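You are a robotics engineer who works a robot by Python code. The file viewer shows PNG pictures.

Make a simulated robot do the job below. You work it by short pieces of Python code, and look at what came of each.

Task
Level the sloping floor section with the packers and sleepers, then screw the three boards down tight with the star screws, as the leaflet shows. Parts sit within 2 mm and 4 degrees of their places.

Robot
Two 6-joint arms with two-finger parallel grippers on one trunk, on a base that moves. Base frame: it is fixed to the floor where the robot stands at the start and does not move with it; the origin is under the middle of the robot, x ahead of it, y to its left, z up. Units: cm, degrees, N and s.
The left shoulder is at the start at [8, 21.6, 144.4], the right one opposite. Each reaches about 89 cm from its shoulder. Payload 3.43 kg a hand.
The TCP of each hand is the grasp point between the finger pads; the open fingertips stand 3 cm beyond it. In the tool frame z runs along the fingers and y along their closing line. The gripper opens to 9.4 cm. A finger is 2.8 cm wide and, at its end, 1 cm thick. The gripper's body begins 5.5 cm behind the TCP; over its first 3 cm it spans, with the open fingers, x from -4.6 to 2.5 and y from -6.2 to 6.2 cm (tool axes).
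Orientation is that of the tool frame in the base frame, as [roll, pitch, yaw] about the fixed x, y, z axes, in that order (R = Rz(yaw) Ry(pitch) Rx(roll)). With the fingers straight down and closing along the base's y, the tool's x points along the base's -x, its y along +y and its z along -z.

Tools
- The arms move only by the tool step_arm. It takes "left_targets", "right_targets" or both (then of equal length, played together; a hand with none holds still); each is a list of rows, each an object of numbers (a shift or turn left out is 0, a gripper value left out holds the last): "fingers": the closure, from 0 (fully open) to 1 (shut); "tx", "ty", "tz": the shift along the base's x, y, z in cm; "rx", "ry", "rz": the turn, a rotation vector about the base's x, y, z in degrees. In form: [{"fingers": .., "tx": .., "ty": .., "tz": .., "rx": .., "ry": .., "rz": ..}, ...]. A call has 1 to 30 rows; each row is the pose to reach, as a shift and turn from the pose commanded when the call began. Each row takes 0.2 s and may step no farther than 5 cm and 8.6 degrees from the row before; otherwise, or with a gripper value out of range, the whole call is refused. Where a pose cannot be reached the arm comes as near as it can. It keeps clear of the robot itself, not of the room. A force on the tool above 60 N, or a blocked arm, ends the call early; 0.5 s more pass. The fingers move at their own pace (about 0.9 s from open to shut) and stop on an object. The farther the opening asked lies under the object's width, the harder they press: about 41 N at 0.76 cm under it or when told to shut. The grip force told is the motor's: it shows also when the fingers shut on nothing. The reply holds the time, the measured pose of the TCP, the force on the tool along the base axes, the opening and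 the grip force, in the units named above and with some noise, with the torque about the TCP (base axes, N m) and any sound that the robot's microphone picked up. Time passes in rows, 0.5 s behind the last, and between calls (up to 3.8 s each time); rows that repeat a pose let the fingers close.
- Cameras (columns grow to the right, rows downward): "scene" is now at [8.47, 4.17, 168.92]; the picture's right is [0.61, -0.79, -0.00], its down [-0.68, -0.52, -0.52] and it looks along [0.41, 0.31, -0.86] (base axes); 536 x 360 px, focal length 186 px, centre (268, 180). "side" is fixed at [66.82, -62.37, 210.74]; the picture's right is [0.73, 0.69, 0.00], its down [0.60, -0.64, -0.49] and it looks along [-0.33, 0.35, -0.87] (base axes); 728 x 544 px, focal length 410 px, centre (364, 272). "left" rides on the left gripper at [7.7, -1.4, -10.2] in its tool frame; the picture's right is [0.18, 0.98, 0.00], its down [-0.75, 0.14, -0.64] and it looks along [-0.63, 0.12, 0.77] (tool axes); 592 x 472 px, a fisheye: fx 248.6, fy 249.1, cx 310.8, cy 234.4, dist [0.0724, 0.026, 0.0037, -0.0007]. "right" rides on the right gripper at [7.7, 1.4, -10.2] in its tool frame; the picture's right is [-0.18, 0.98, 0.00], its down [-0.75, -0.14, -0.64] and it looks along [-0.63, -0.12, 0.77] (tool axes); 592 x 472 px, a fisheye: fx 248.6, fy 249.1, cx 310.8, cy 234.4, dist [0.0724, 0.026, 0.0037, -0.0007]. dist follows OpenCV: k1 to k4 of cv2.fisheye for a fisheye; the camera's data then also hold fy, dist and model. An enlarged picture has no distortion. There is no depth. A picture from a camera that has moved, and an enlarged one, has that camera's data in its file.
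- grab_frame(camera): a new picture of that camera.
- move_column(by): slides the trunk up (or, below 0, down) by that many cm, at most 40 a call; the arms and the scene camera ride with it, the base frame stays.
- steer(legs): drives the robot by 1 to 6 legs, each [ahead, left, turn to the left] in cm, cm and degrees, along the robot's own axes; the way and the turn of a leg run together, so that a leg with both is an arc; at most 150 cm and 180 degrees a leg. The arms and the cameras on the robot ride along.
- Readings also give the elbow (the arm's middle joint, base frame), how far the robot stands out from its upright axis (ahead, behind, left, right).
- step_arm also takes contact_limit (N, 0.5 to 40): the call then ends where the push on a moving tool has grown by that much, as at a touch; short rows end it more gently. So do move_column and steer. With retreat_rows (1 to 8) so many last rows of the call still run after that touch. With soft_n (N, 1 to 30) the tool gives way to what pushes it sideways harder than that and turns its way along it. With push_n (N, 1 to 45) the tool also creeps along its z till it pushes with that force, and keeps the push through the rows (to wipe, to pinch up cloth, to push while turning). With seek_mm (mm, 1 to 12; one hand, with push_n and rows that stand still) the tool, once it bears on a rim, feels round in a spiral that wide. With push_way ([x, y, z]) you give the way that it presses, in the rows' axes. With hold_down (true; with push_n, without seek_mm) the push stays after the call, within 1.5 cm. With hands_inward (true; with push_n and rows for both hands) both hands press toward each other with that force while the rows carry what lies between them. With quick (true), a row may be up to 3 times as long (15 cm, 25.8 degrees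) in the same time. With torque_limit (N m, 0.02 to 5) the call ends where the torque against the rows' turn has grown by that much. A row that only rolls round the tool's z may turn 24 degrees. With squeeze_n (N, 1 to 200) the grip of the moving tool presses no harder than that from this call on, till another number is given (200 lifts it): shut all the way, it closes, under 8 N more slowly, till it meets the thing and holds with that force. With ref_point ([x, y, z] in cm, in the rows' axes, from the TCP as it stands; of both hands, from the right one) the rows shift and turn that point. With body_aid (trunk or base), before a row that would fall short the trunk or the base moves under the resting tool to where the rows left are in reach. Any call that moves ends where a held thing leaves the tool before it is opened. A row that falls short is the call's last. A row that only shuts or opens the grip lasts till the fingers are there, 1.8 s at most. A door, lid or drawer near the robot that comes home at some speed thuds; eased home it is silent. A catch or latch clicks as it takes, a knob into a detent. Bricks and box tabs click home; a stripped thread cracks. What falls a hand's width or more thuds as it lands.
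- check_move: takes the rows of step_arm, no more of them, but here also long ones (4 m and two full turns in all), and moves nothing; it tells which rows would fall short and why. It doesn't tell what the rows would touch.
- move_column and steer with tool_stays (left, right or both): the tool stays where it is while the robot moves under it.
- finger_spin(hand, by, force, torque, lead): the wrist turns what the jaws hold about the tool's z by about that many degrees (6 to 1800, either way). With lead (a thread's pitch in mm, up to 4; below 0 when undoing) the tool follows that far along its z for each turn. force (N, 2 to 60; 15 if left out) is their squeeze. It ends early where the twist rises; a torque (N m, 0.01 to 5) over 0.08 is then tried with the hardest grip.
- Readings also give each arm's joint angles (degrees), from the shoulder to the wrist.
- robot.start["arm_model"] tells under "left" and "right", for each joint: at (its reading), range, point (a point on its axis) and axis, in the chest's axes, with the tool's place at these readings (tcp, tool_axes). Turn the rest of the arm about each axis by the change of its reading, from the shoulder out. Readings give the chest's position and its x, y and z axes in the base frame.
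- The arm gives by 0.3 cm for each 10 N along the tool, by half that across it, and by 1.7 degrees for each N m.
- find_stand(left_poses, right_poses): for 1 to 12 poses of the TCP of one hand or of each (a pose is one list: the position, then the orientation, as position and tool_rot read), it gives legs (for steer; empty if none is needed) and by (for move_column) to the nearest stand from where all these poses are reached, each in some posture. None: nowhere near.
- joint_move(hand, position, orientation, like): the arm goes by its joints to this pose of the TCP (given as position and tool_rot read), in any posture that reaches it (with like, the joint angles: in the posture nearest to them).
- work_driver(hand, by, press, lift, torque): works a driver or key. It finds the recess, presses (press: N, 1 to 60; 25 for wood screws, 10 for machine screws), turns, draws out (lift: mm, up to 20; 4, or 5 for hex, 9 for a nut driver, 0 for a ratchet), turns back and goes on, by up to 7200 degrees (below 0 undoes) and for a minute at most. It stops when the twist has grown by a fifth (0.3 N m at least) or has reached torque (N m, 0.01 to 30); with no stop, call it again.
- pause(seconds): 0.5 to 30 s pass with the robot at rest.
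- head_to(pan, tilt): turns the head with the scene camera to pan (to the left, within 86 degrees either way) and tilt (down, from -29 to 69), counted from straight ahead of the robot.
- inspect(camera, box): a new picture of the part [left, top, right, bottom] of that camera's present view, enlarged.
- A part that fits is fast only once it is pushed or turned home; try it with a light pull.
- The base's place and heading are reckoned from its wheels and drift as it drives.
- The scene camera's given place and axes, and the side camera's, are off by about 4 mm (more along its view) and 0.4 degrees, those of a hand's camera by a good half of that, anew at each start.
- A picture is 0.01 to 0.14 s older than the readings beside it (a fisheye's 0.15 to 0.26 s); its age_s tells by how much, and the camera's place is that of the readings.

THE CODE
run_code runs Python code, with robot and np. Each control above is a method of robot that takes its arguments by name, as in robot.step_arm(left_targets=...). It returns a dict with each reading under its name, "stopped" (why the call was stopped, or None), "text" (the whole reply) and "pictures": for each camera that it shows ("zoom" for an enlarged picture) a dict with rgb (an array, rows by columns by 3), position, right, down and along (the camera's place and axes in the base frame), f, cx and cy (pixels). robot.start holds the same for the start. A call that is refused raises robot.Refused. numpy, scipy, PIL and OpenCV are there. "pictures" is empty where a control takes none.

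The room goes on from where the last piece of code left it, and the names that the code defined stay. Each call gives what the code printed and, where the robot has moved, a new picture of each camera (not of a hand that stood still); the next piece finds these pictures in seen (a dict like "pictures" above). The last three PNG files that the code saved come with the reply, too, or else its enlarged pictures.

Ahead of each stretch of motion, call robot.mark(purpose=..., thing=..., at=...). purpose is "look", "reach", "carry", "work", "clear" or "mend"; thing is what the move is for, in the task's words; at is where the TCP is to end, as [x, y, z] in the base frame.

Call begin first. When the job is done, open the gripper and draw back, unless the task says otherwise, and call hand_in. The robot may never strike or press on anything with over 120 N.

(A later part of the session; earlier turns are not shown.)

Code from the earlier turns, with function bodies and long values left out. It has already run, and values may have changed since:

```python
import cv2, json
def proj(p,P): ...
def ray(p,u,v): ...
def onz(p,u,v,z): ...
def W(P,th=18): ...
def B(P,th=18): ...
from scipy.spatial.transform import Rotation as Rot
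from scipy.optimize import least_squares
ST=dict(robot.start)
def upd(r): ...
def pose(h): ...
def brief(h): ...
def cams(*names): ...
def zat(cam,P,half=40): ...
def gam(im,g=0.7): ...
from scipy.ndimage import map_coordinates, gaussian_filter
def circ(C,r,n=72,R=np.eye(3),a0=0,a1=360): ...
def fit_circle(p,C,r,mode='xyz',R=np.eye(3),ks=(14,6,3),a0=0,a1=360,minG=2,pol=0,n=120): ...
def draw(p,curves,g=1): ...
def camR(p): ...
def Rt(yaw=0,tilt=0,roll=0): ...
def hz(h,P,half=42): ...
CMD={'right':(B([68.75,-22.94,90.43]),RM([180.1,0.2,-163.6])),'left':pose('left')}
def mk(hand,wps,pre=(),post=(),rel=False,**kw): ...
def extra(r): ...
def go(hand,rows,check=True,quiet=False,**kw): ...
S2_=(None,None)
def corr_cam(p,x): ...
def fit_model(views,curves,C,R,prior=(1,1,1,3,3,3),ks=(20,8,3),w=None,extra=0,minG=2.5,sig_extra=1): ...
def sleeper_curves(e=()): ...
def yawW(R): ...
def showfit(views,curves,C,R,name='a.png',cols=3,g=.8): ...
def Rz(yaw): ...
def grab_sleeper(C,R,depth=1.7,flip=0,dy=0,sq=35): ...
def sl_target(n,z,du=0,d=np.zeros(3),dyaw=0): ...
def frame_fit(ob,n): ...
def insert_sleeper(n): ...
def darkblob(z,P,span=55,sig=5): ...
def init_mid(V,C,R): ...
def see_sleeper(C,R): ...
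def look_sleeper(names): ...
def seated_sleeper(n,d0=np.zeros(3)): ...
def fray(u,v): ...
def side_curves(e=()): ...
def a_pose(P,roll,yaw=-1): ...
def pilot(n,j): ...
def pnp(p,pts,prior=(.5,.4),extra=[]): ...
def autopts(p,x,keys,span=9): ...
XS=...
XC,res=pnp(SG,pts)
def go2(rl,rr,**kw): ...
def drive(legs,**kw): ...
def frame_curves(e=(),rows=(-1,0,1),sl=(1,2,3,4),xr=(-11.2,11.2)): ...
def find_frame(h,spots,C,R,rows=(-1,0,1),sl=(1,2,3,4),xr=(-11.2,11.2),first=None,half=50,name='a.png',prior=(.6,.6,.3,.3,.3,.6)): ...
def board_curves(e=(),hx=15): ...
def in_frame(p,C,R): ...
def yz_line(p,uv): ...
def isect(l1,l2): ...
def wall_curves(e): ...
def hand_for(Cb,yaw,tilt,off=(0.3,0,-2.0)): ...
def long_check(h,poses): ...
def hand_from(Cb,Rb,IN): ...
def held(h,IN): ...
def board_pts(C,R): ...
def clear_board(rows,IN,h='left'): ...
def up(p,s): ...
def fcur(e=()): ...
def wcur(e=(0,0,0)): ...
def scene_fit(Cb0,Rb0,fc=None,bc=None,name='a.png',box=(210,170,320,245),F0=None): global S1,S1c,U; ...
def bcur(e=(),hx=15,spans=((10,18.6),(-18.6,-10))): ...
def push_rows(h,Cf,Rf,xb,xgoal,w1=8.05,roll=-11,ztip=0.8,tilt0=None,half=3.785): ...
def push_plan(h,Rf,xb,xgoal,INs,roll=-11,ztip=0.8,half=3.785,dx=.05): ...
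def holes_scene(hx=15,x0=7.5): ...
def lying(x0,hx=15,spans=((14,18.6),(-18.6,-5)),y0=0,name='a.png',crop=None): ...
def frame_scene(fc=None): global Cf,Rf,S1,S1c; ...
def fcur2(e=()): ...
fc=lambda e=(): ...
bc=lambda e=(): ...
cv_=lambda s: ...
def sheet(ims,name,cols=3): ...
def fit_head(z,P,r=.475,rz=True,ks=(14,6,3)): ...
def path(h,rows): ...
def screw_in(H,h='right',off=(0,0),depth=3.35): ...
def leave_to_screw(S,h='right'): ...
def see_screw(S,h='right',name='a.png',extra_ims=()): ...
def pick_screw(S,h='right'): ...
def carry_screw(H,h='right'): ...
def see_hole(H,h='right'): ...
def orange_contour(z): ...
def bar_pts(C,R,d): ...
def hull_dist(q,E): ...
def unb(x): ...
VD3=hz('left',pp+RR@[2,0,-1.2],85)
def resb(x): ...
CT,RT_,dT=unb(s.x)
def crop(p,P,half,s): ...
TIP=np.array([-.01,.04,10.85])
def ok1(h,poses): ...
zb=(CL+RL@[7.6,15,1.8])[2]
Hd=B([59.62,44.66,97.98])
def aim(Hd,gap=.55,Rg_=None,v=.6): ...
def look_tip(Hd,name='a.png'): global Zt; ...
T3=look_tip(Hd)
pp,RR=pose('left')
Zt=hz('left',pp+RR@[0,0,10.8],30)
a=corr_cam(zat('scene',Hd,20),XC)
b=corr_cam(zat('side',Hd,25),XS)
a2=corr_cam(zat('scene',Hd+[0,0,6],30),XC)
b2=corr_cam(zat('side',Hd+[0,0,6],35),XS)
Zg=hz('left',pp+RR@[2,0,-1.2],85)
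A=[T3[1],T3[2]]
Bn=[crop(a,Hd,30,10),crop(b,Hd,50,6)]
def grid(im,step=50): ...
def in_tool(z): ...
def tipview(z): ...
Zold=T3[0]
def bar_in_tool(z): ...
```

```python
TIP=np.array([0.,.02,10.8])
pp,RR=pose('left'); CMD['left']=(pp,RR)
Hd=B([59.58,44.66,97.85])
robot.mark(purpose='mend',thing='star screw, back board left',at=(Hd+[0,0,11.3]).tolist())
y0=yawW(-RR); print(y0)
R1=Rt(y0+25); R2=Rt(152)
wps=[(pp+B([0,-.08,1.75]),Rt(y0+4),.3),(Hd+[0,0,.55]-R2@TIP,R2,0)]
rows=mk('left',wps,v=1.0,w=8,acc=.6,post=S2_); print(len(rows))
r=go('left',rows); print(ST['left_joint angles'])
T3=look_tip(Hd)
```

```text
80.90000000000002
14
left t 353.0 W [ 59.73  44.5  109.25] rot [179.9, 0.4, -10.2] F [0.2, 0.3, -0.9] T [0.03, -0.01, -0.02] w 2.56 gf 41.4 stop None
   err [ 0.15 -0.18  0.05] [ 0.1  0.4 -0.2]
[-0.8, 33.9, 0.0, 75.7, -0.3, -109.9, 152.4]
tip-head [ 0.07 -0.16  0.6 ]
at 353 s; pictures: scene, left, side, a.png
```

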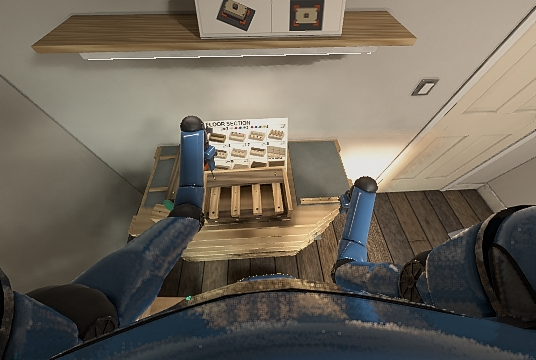

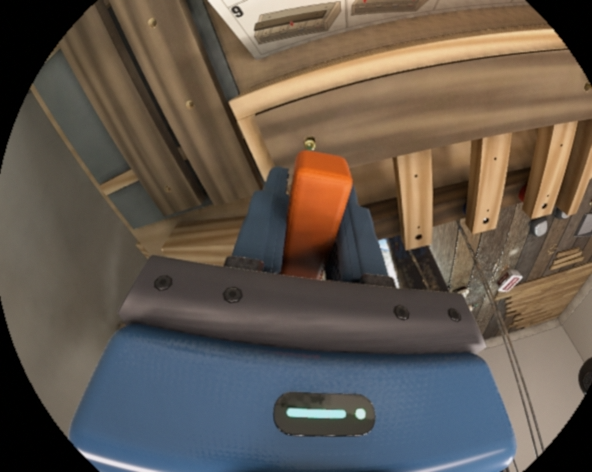

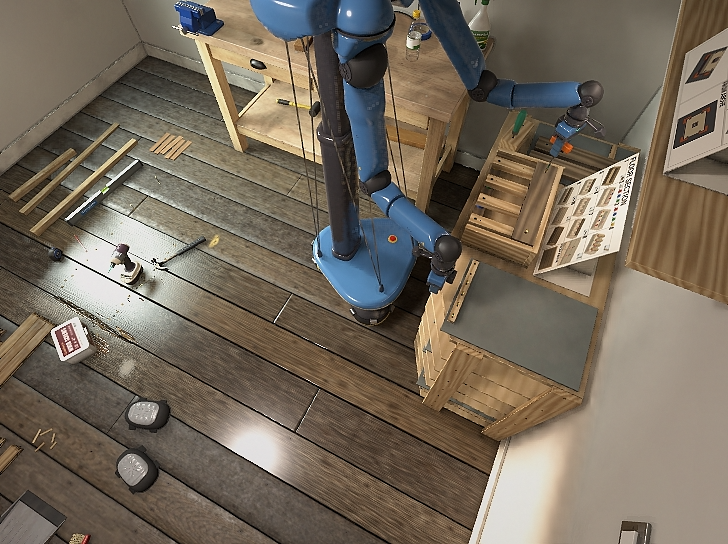

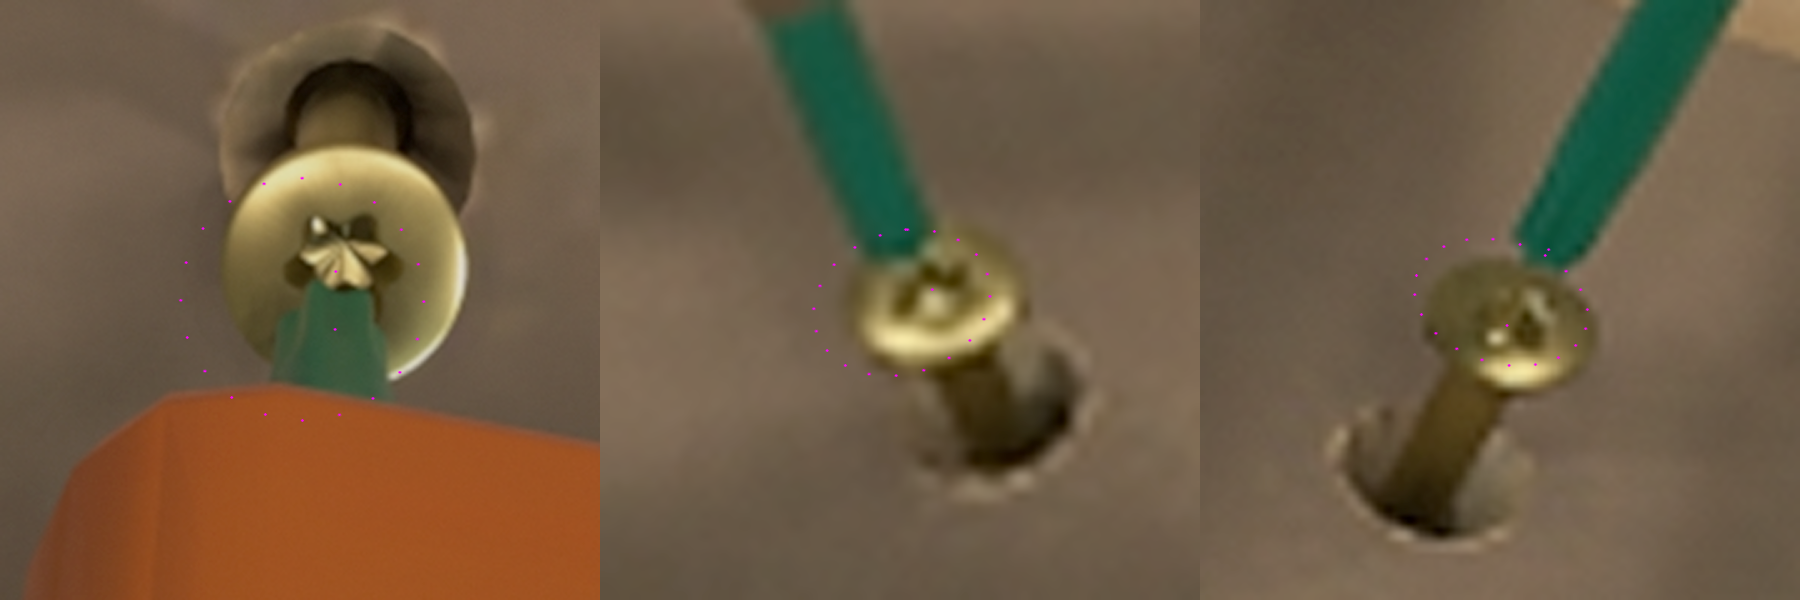

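```python
def green_tip(z,P,R_):
    im=gaussian_filter(z['rgb'].astype(float),(.6,.6,0)); s=(im[...,1]-im[...,0])
    q0=proj(z,P); q1=proj(z,P-R_[:,2]*1.0); ax=(q0-q1); Lpx=np.linalg.norm(ax); ax/=Lpx; nr=np.array([-ax[1],ax[0]])
    scale=z['f']/np.linalg.norm(P-z['position'])
    yy,xx=np.mgrid[:s.shape[0],:s.shape[1]]; X=np.stack([xx+.5-q0[0],yy+.5-q0[1]],-1); t=X@ax; n=X@nr
    m=(np.abs(n)<.9*scale)&(t>-1.6*Lpx)&(t<.8*scale)
    hi=np.percentile(s[m],97); lo=np.percentile(s[m],30); g=m&(s>(hi+lo)/2)
    tend=np.percentile(t[g],99.7); b=g&(t<tend-.15*scale)&(t>tend-.6*scale)
    nm=n[b].mean(); e=g&(np.abs(n-nm)<.1*scale); tend=np.percentile(t[e],99.5)
    cosv=abs(ray(z,*q0)@R_[:,2])
    return q0+ax*(tend-.15*scale*cosv)+nr*nm
def head_px(z,P,ks):
    C,_,q=fit_circle(z,P,.465,mode='xy',ks=ks,minG=1.0,pol=0); return proj(z,C),C,q
def gold_centre(z,P):
    """centre of the head by matching a disc against the gold colour"""
    im=gaussian_filter(z['rgb'].astype(float),(.7,.7,0)); g=(im[...,1]-im[...,2])/(im[...,0]+15)+ (im[...,1]-.85*im[...,0])/(im[...,0]+15)
    g=np.where(im[...,1]-im[...,0]>6,np.nan,g); g=np.where((im[...,0]-im[...,1])/(im[...,0]+10)>.33,np.nan,g)
    best=None
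    def sc(C):
        def smp(r): q=proj(z,circ(C,r,48)); return map_coordinates(g,[q[:,1]-.5,q[:,0]-.5],order=1,mode='nearest',cval=np.nan,prefilter=False)
        d=smp(.41)-smp(.53); return np.nansum(np.clip(d,-.1,.12))
    for st,n in((.07,6),(.015,4)):
        c=[P+np.array([i*st,j*st,0]) for i in range(-n,n+1) for j in range(-n,n+1)]; P=c[int(np.argmax([sc(x) for x in c]))]
    return P
LOBE=None
def star(C,R_,a0,r1=.22,r2=.155,n=72):
    a=np.linspace(0,2*np.pi,n,endpoint=False); rr=(r1+r2)/2+(r1-r2)/2*np.cos(6*(a-np.radians(a0)))
    return C+np.outer(rr*np.cos(a),R_[:,0])+np.outer(rr*np.sin(a),R_[:,1])
def rel_tip(Hd,name='a.png',use=('left','scene','side')):
    global T3,Zt
    pp,RR=pose('left'); tip=pp+RR@TIP; Zt=hz('left',pp+RR@[0,0,11.2],30)
    cams('scene','side')
    V=dict(left=crop(Zt,tip-[0,0,.4],120,2.5),scene=crop(corr_cam(zat('scene',Hd,20),XC),Hd,30,10),side=crop(corr_cam(zat('side',Hd,25),XS),Hd,50,6))
    A=[];b=[];ims=[]
    for k,z in V.items():
        C=gold_centre(z,Hd if k!='left' else np.r_[tip[:2],Hd[2]])
        tq=proj(z,tip) if k=='left' else green_tip(z,tip,RR)
        d=ray(z,*tq); T=z['position']+d*((C+[0,0,.4]-z['position'])@d); M=np.eye(3)-np.outer(d,d)
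        wgt=dict(left=3,scene=1,side=1.5)[k]*(k in use); A.append(M*wgt); b.append(M@(T-C)*wgt)
        cv_=[circ(C,.465,24),T]
        if k=='left':
            Hl=C
            if LOBE is not None: cv_+=[star(C,RR,LOBE),star(tip,RR,LOBE,.2,.14,36)]
        ims.append(draw(z,cv_,.8))
    A=np.vstack(A);b=np.concatenate(b); d=np.linalg.lstsq(A,b,rcond=None)[0]
    print('tip-head',W(d),'res',np.round(np.abs(A@d-b).max(),3),'head by reading',W(tip-d))
    sheet(ims,name); T3=list(V.values()); return d
z=T3[0]; pp,RR=pose('left'); tip=pp+RR@TIP
for u,v in[(318,283),(362,290),(283,315)]:
    q=RR.T@(onz(z,u,v,tip[2])-tip); print(q,np.degrees(np.arctan2(q[1],q[0]))%60)
LOBE=30
d=rel_tip(Hd)
```

```text
[ 0.16 -0.1  -0.  ] 29.42144248319221
[ 0.17  0.07 -0.  ] 23.745424528160942
[ 0.02 -0.2  -0.  ] 34.897565371291094
tip-head [-0.02  0.03  0.59] res 0.063 head by reading [59.67 44.47 97.86]
at 353 s; pictures: a.png
```

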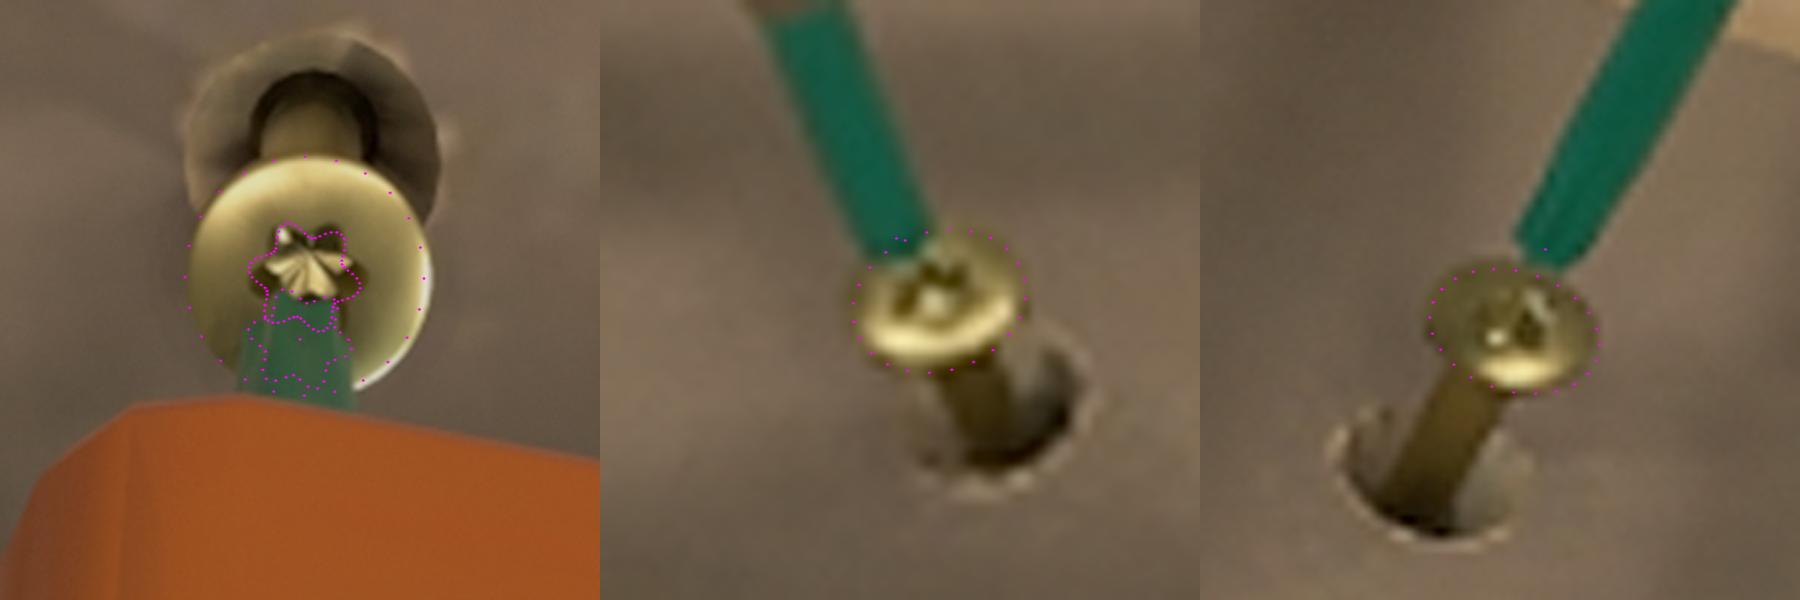

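```python
robot.mark(purpose='work',thing='star screw, back board left',at=(np.r_[Hd[:2],zb+10.6]).tolist())
def shift_rows(lst):
    return [dict(tx=float(d[0]),ty=float(d[1]),tz=float(d[2]),rx=0.,ry=0.,rz=float(a)) for d,a in lst]
def step(rows,**kw):
    r=upd(robot.step_arm(left_targets=rows,**kw)); CMD['left']=pose('left'); brief('left'); extra(r); print('   j',ST['left_joint angles']); return r
c=np.r_[-d[:2],0]
r=step(shift_rows([(c*.5+[0,0,-.15],5),(c+[0,0,-.35],10),(c+[0,0,-.5],10),(c+[0,0,-.65],10),(c+[0,0,-.8],10),(c+[0,0,-.95],10),(c+[0,0,-1.05],10),(c+[0,0,-1.05],10),(c+[0,0,-1.05],10)]),contact_limit=5)
d=rel_tip(Hd)
```

```text
left t 355.3 W [ 59.67  44.48 108.36] rot [-180.0, -0.1, -0.1] F [0.4, -1.0, 0.0] T [-0.05, 0.03, 0.03] w 2.56 gf 41.2 stop stopped in row 9 (left hand): the force on the tool changed by as much as was asked; the commanded pose now lies on the row's line, as far along as the tool got
  | stopped in row 9 (left hand): the force on the tool changed by as much as was asked; the commanded pose now lies on the row's line, as far along as the tool got
   j [-0.7, 33.3, 0.0, 75.4, 0.0, -108.5, 162.5]
tip-head [ 0.03  0.01 -0.01] res 0.037 head by reading [59.65 44.44 97.57]
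at 355 s; pictures: scene, left, side, a.png
```

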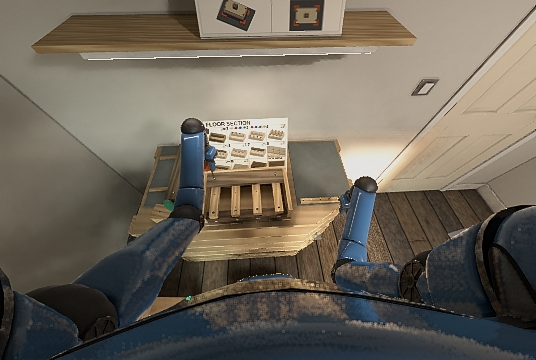

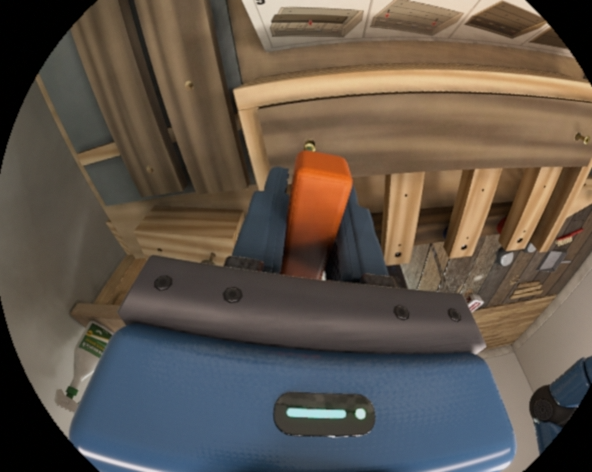

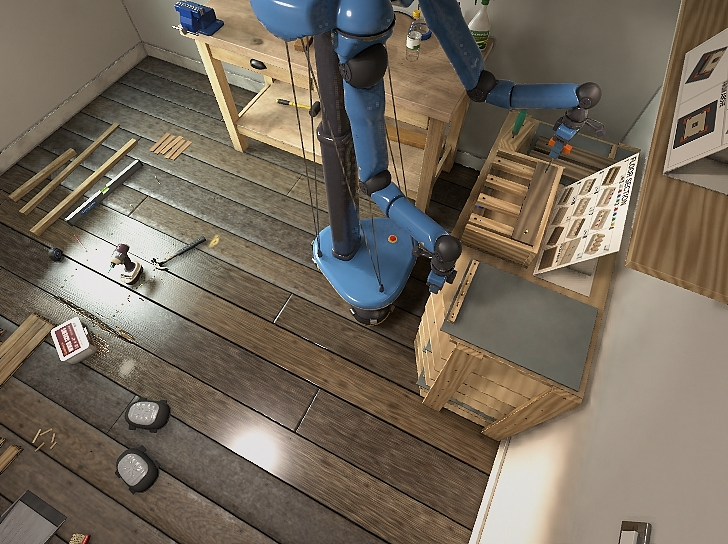

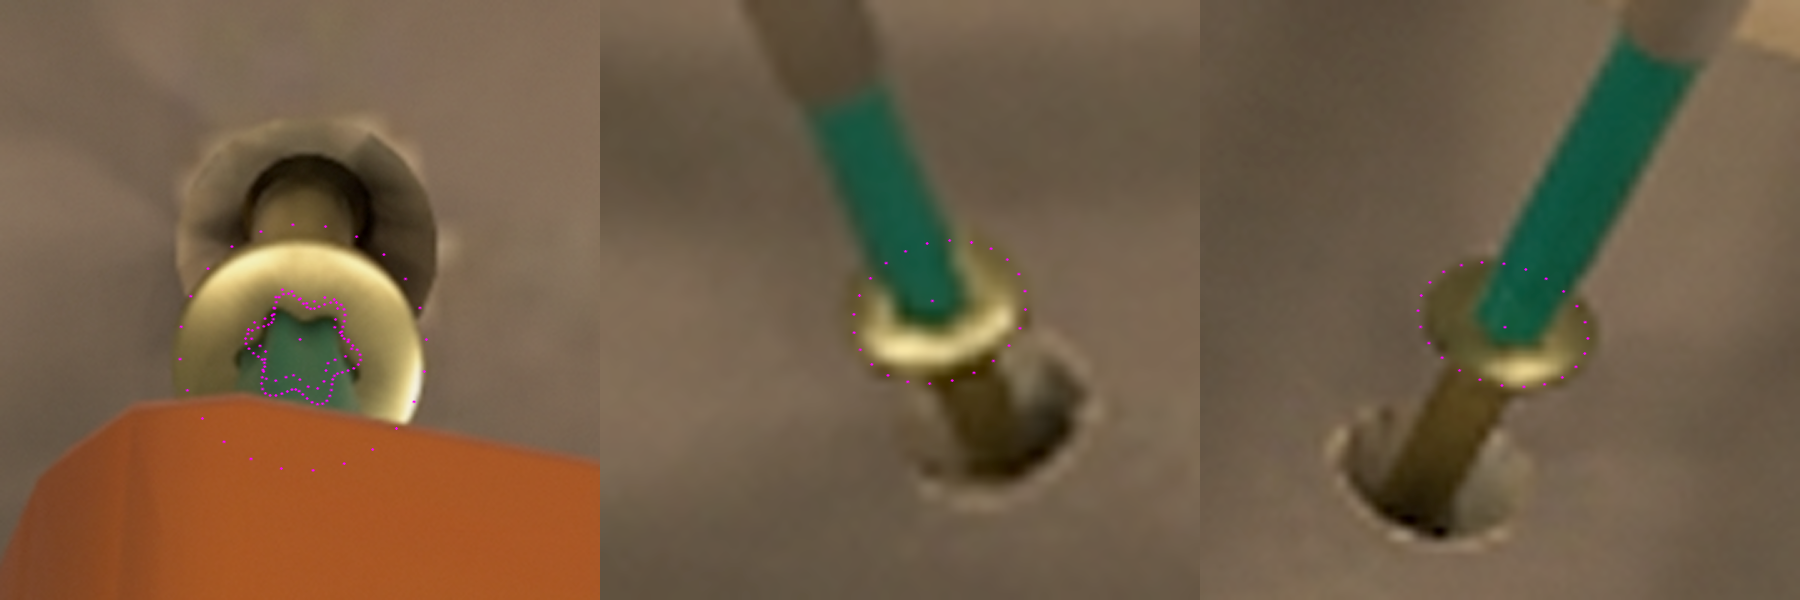

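```python
def roll_rows(total,per=20,pre=2,post=2,lead=.26):
    n=int(np.ceil(abs(total)/per)); a=[0]*pre+[total*(i+1)/n for i in range(n)]+[total]*post
    pp,RR=pose('left'); ax=-RR[:,2]; ax=np.array([0,0,1.])
    return [dict(tx=0.,ty=0.,tz=float(lead*x/360),rx=0.,ry=0.,rz=float(x)) for x in a]
rows=roll_rows(-300,pre=3)
print(robot.check_move(left_targets=rows)['text'])
z0=pose('left')[0][2]
r=step(rows,push_n=25,torque_limit=.9); print(r['text'])
d=rel_tip(Hd+[0,0,-.2])
```

```text
every row is in reach
left t 360.0 W [ 59.67  44.42 108.16] rot [179.7, -0.5, 60.2] F [-1.1, -1.0, 23.7] T [-0.12, 0.12, 0.21] w 2.56 gf 41.3 stop None
   j [-0.6, 33.4, 0.0, 74.4, 0.0, -107.4, -137.3]
clock: 360.0
left_position: [43.02, 60.68, 108.16]
left_tool_rot: [179.7, -0.5, 60.2]
left_ft_force: [-1.1, -1.0, 23.7]
left_mean force: [-1.67, -0.75, 24.07]
left_ft_torque: [-0.12, 0.12, 0.21]
left_grip_width: 2.56
left_grip_force: 41.3
left_joint angles: [-0.6, 33.4, 0.0, 74.4, 0.0, -107.4, -137.3]
left_elbow: [13.21, 51.57, 122.35]
right_position: [41.7, -2.98, 95.5]
right_tool_rot: [-180.0, 0.2, -163.4]
right_ft_force: [-0.8, 0.8, -0.2]
right_mean force: [-0.09, 0.2, -0.06]
right_ft_torque: [-0.02, -0.02, 0.0]
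right_grip_width: 1.78
right_grip_force: 0.1
right_joint angles: [27.8, 3.5, 0.0, 95.4, 0.0, -98.9, -26.3]
right_elbow: [10.3, 2.53, 114.93]
left joints allow a turn about the tool's z of: [30.0, -310.0]
trunk travel left (down, up): [-83.7, 0.3]
robot x, y, heading: [-9.85, 21.48, 18.3]
stands out: [69.2, 40.9, 35.3, 44.5]
chest position: [-9.99, 21.24, 150.58]
chest axes: [[0.9505, 0.3107, 0.0027], [-0.3107, 0.9505, 0.001], [-0.0023, -0.0018, 1.0]]
head pan, tilt: [-4.9, 58.0]
stops so far: 1
tip-head [ 0.04 -0.   -0.  ] res 0.09 head by reading [59.75 44.42 97.36]
at 360 s; pictures: scene, left, side, a.png
```

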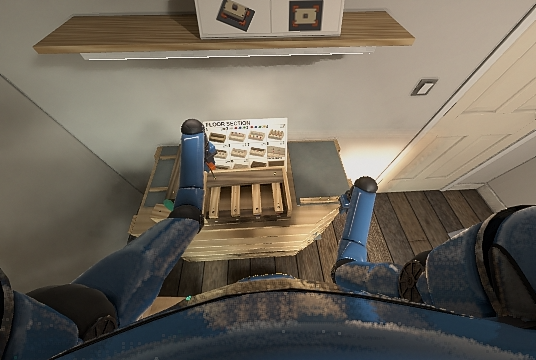

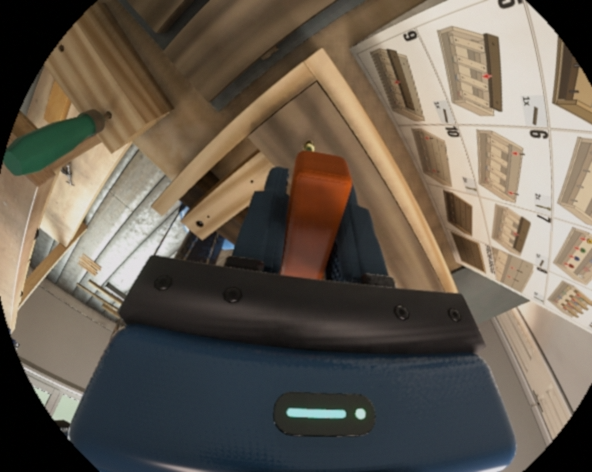

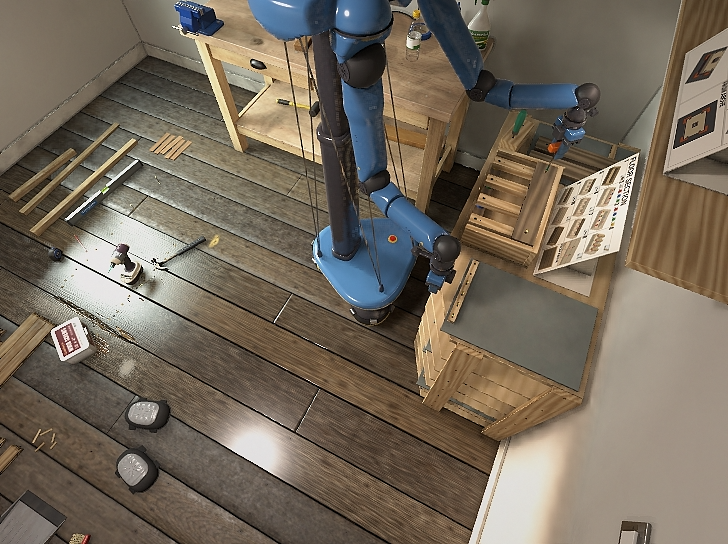

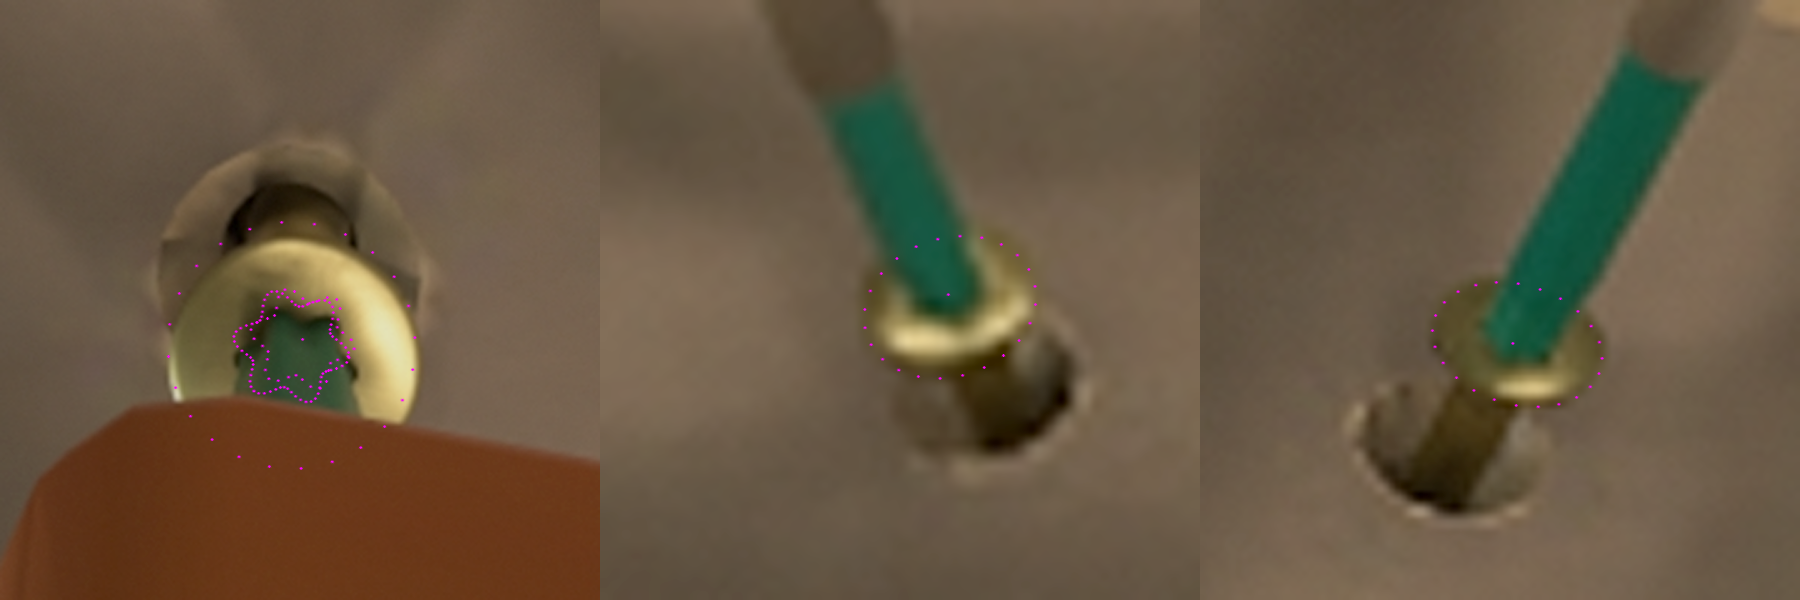

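```python
def back_rows(up_,total=300,per=23.5):
    n=int(np.ceil(total/per)); Z=np.array([0,0,1.])
    return shift_rows([(Z*up_*.55,1),(Z*up_,1),(Z*up_,1)]+[(Z*up_,1+(total-1)*(i+1)/n) for i in range(n)]+[(Z*up_,total)]*2)
r=step(back_rows(1.2))
Hd=Hd+[0,0,-.2]
d=rel_tip(Hd)
```

```text
left t 363.7 W [ 59.65  44.58 108.29] rot [179.9, -0.2, -0.1] F [0.0, 0.2, 7.6] T [-0.1, 0.03, -0.06] w 2.56 gf 40.6 stop None
   j [-0.6, 33.4, 0.0, 75.1, 0.1, -108.3, 162.5]
tip-head [ 0.02 -0.02  0.  ] res 0.098 head by reading [59.65 44.55 97.49]
at 364 s; pictures: scene, left, side, a.png
```

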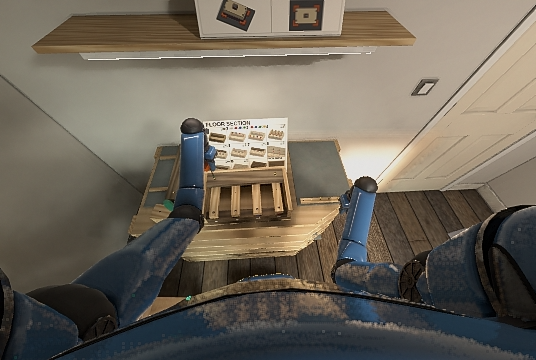

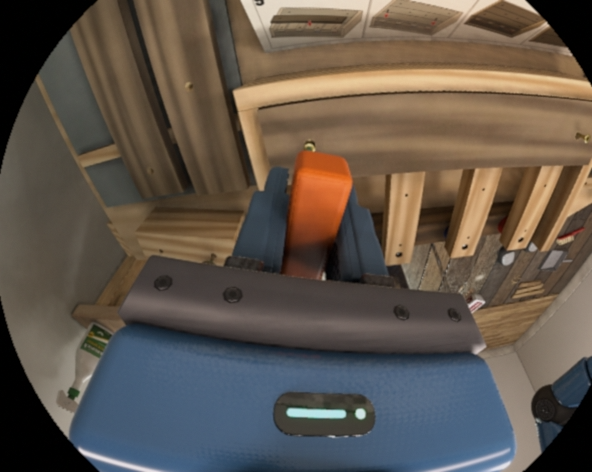

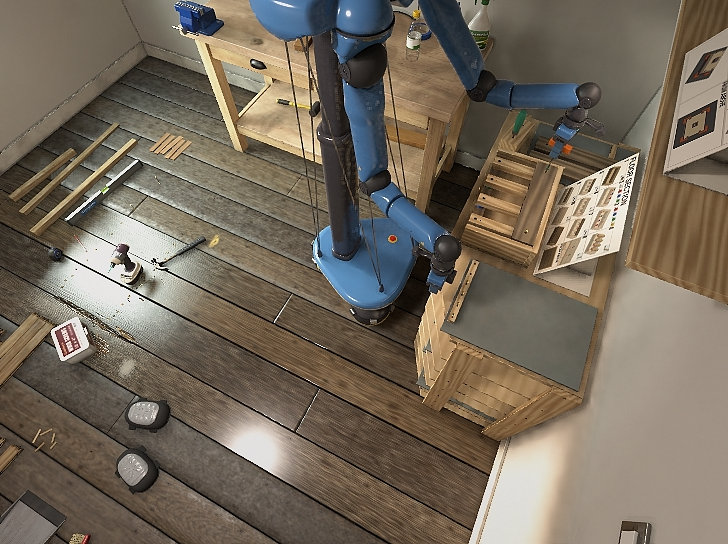

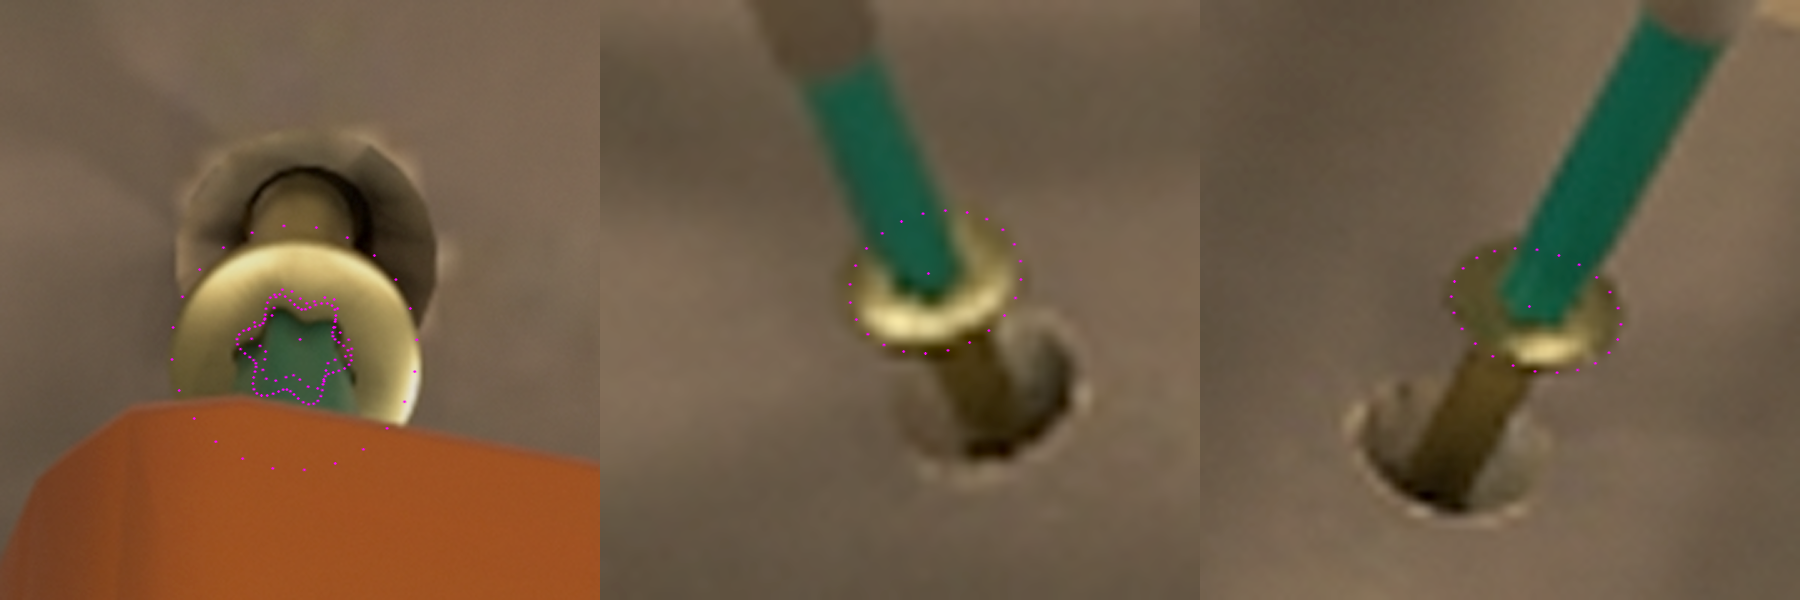

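```python
r=step(roll_rows(-300,pre=2,post=1,per=22),push_n=15,torque_limit=.9)
z1=pose('left')[0][2]
Z=np.array([0,0,1.])
r=step(shift_rows([(Z*.75,.5),(Z*1.5,1),(Z*1.5,1),(Z*1.5,1)]))
print('rose',pose('left')[0][2]-z1)
d=rel_tip(Hd)
```

```text
left t 367.9 W [ 59.66  44.51 108.17] rot [179.9, -0.3, 60.8] F [0.1, -1.5, 13.5] T [-0.06, -0.05, 0.2] w 2.56 gf 40.8 stop None
   j [-0.7, 33.4, 0.0, 74.4, -0.1, -107.7, -136.7]
left t 368.9 W [ 59.74  44.45 109.01] rot [-179.6, -0.1, 60.9] F [0.3, 1.3, 0.2] T [0.0, -0.01, 0.0] w 2.56 gf 40.8 stop None
   j [-0.8, 34.0, 0.0, 75.0, -0.3, -109.3, -136.6]
rose 0.8400000000000034
tip-head [0.04 0.01 0.54] res 0.048 head by reading [59.68 44.5  97.67]
at 369 s; pictures: scene, left, side, a.png
```

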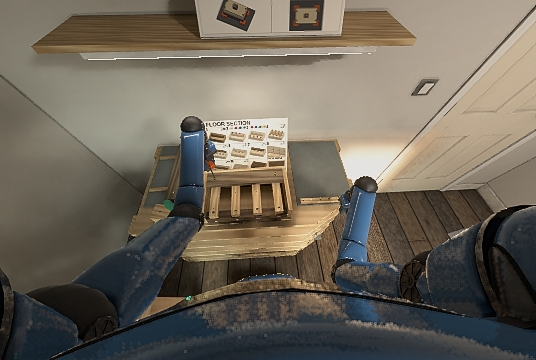

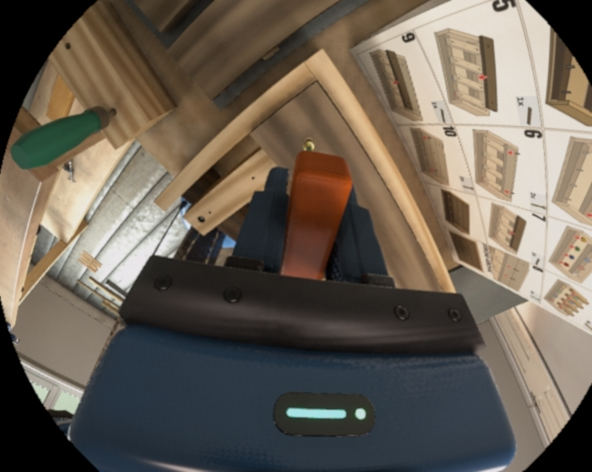

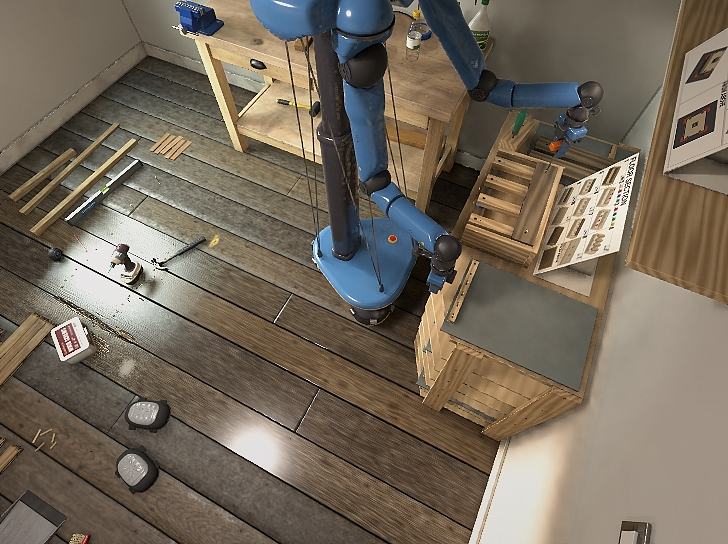

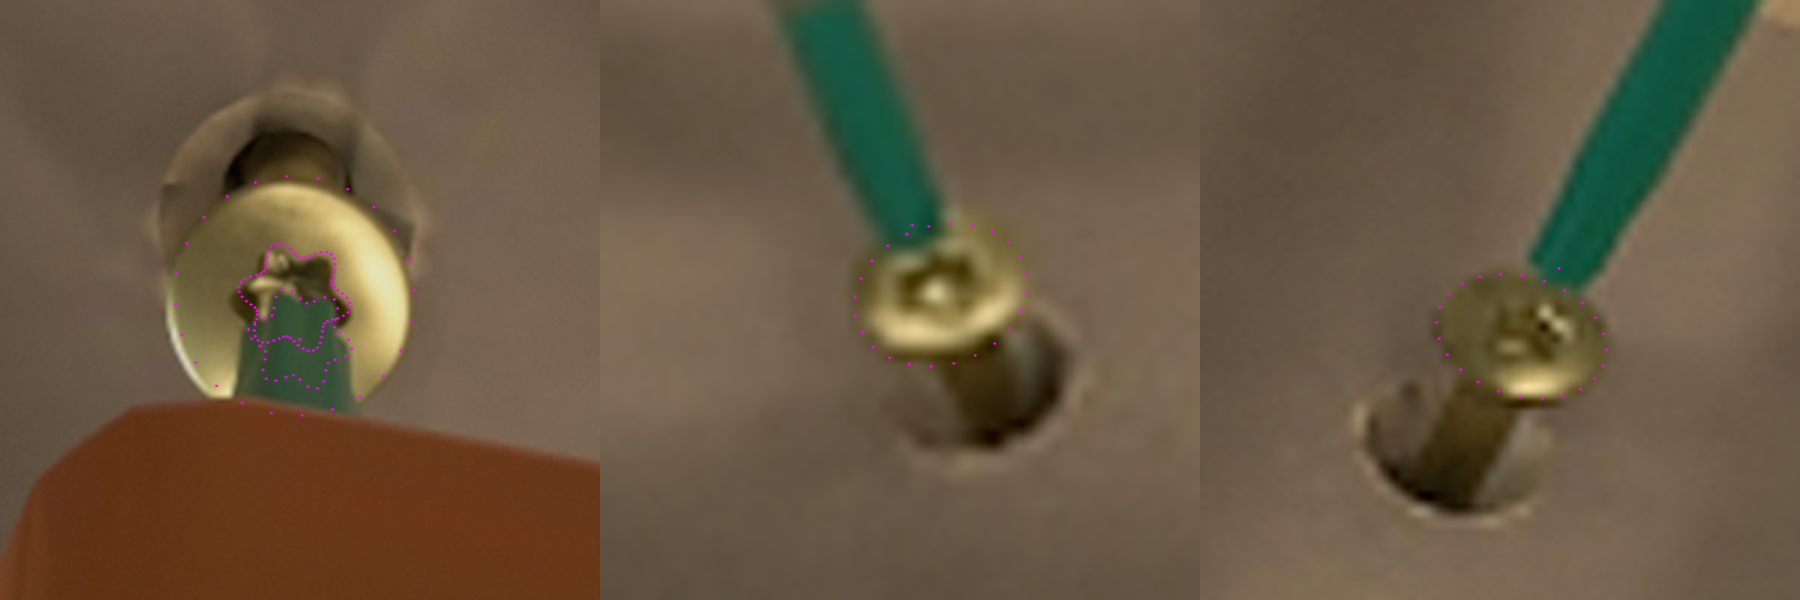

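```python
def qstep(rows,**kw):
    r=upd(robot.step_arm(left_targets=rows,**kw)); CMD['left']=pose('left')
    s_=[l for l in r['text'].split('\n') if not any(l.startswith(k) for k in('clock','left','right','trunk tr','robot x','stands out','chest','head pan','stops so far'))]
    print('  t',ST['clock'],'z',round(pose('left')[0][2],2),'F',ST['left_ft_force'],'Tz',ST['left_ft_torque'][2],'j7',ST['left_joint angles'][6],'w',ST['left_grip_width'],[x[:110] for x in s_]); return r
def wind_back(total,up_=0,per=23.5):
    n=int(np.ceil(total/per)); pre=[(Z*up_*.55,.5),(Z*up_,1),(Z*up_,1)] if up_ else []
    return qstep(shift_rows(pre+[(Z*up_,1+(total-1)*(i+1)/n) for i in range(n)]+[(Z*up_,total)]*2))
def set_in(d,turn=0):
    c=np.r_[-d[:2],0]; g=d[2]; lst=[(c-Z*max(g-.2,0),turn)]
    lst+=[(c-Z*x,turn) for x in np.linspace(g-.2,g+.32,4)[1:]]; lst+=[lst[-1]]
    r=qstep(shift_rows(lst),contact_limit=4); return r['stopped'] is None
def stroke(total=304,lim=.7,per=22,push=15):
    return qstep(roll_rows(-total,pre=2,post=1,per=per),push_n=push,torque_limit=lim)
wind_back(303)
d=rel_tip(Hd,'b.png')
okk=set_in(d); print(okk)
d2=rel_tip(Hd)
```

```text
Traceback (most recent call last):
  File "code151", line 15, in <module>
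    wind_back(303)
    ~~~~~~~~~^^^^^
  File "code151", line 8, in wind_back
    return qstep(shift_rows(pre+[(Z*up_,1+(total-1)*(i+1)/n) for i in range(n)]+[(Z*up_,total)]*2))
  File "code151", line 3, in qstep
    r=upd(robot.step_arm(left_targets=rows,**kw)); CMD['left']=pose('left')
          ~~~~~~~~~~~~~~^^^^^^^^^^^^^^^^^^^^^^^^
Refused: row 1 steps farther than a row can; nothing moved
at 369 s; pictures: scene, side
```

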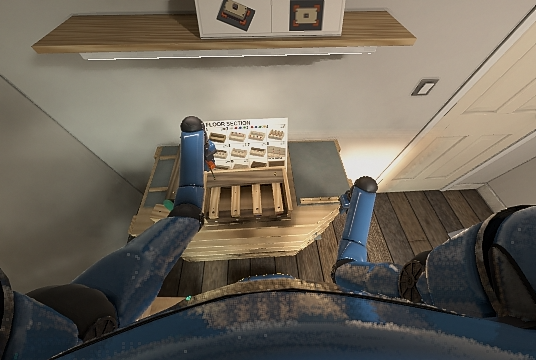

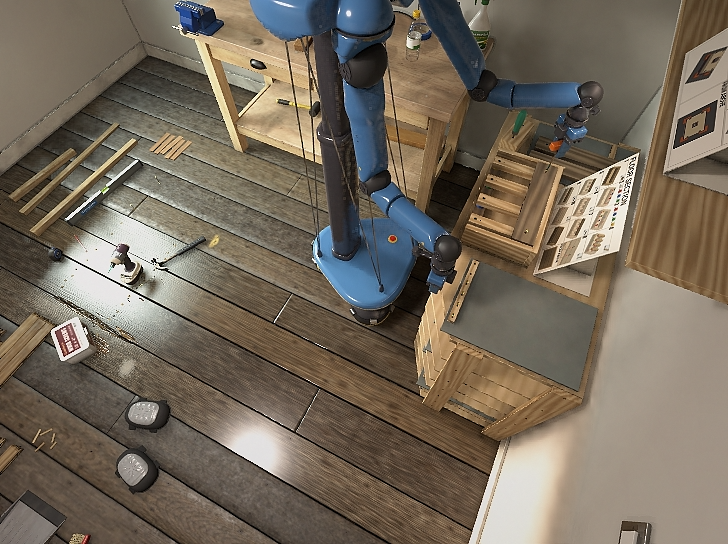

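```python
def wind_back(total,up_=0,per=23.5):
    a0=1 if up_ else 0
    n=int(np.ceil(total/per)); pre=[(Z*up_*.55,.5),(Z*up_,1),(Z*up_,1)] if up_ else []
    return qstep(shift_rows(pre+[(Z*up_,a0+(total-a0)*(i+1)/n) for i in range(n)]+[(Z*up_,total)]*2))
wind_back(303)
d=rel_tip(Hd,'b.png')
okk=set_in(d); print(okk)
d2=rel_tip(Hd)
```

```text
t 372.3 z 108.91 F [0.6, 0.6, -1.1] Tz -0.01 j7 166.4 w 2.56 []
tip-head [-0.01  0.03  0.59] res 0.037 head by reading [59.74 44.5  97.52]
  t 373.4 z 108.24 F [-0.3, 0.8, 2.1] Tz 0.0 j7 166.4 w 2.56 []
True
tip-head [ 0.04 -0.02 -0.  ] res 0.068 head by reading [59.66 44.42 97.44]
at 373 s; pictures: scene, left, side, b.png, a.png
```

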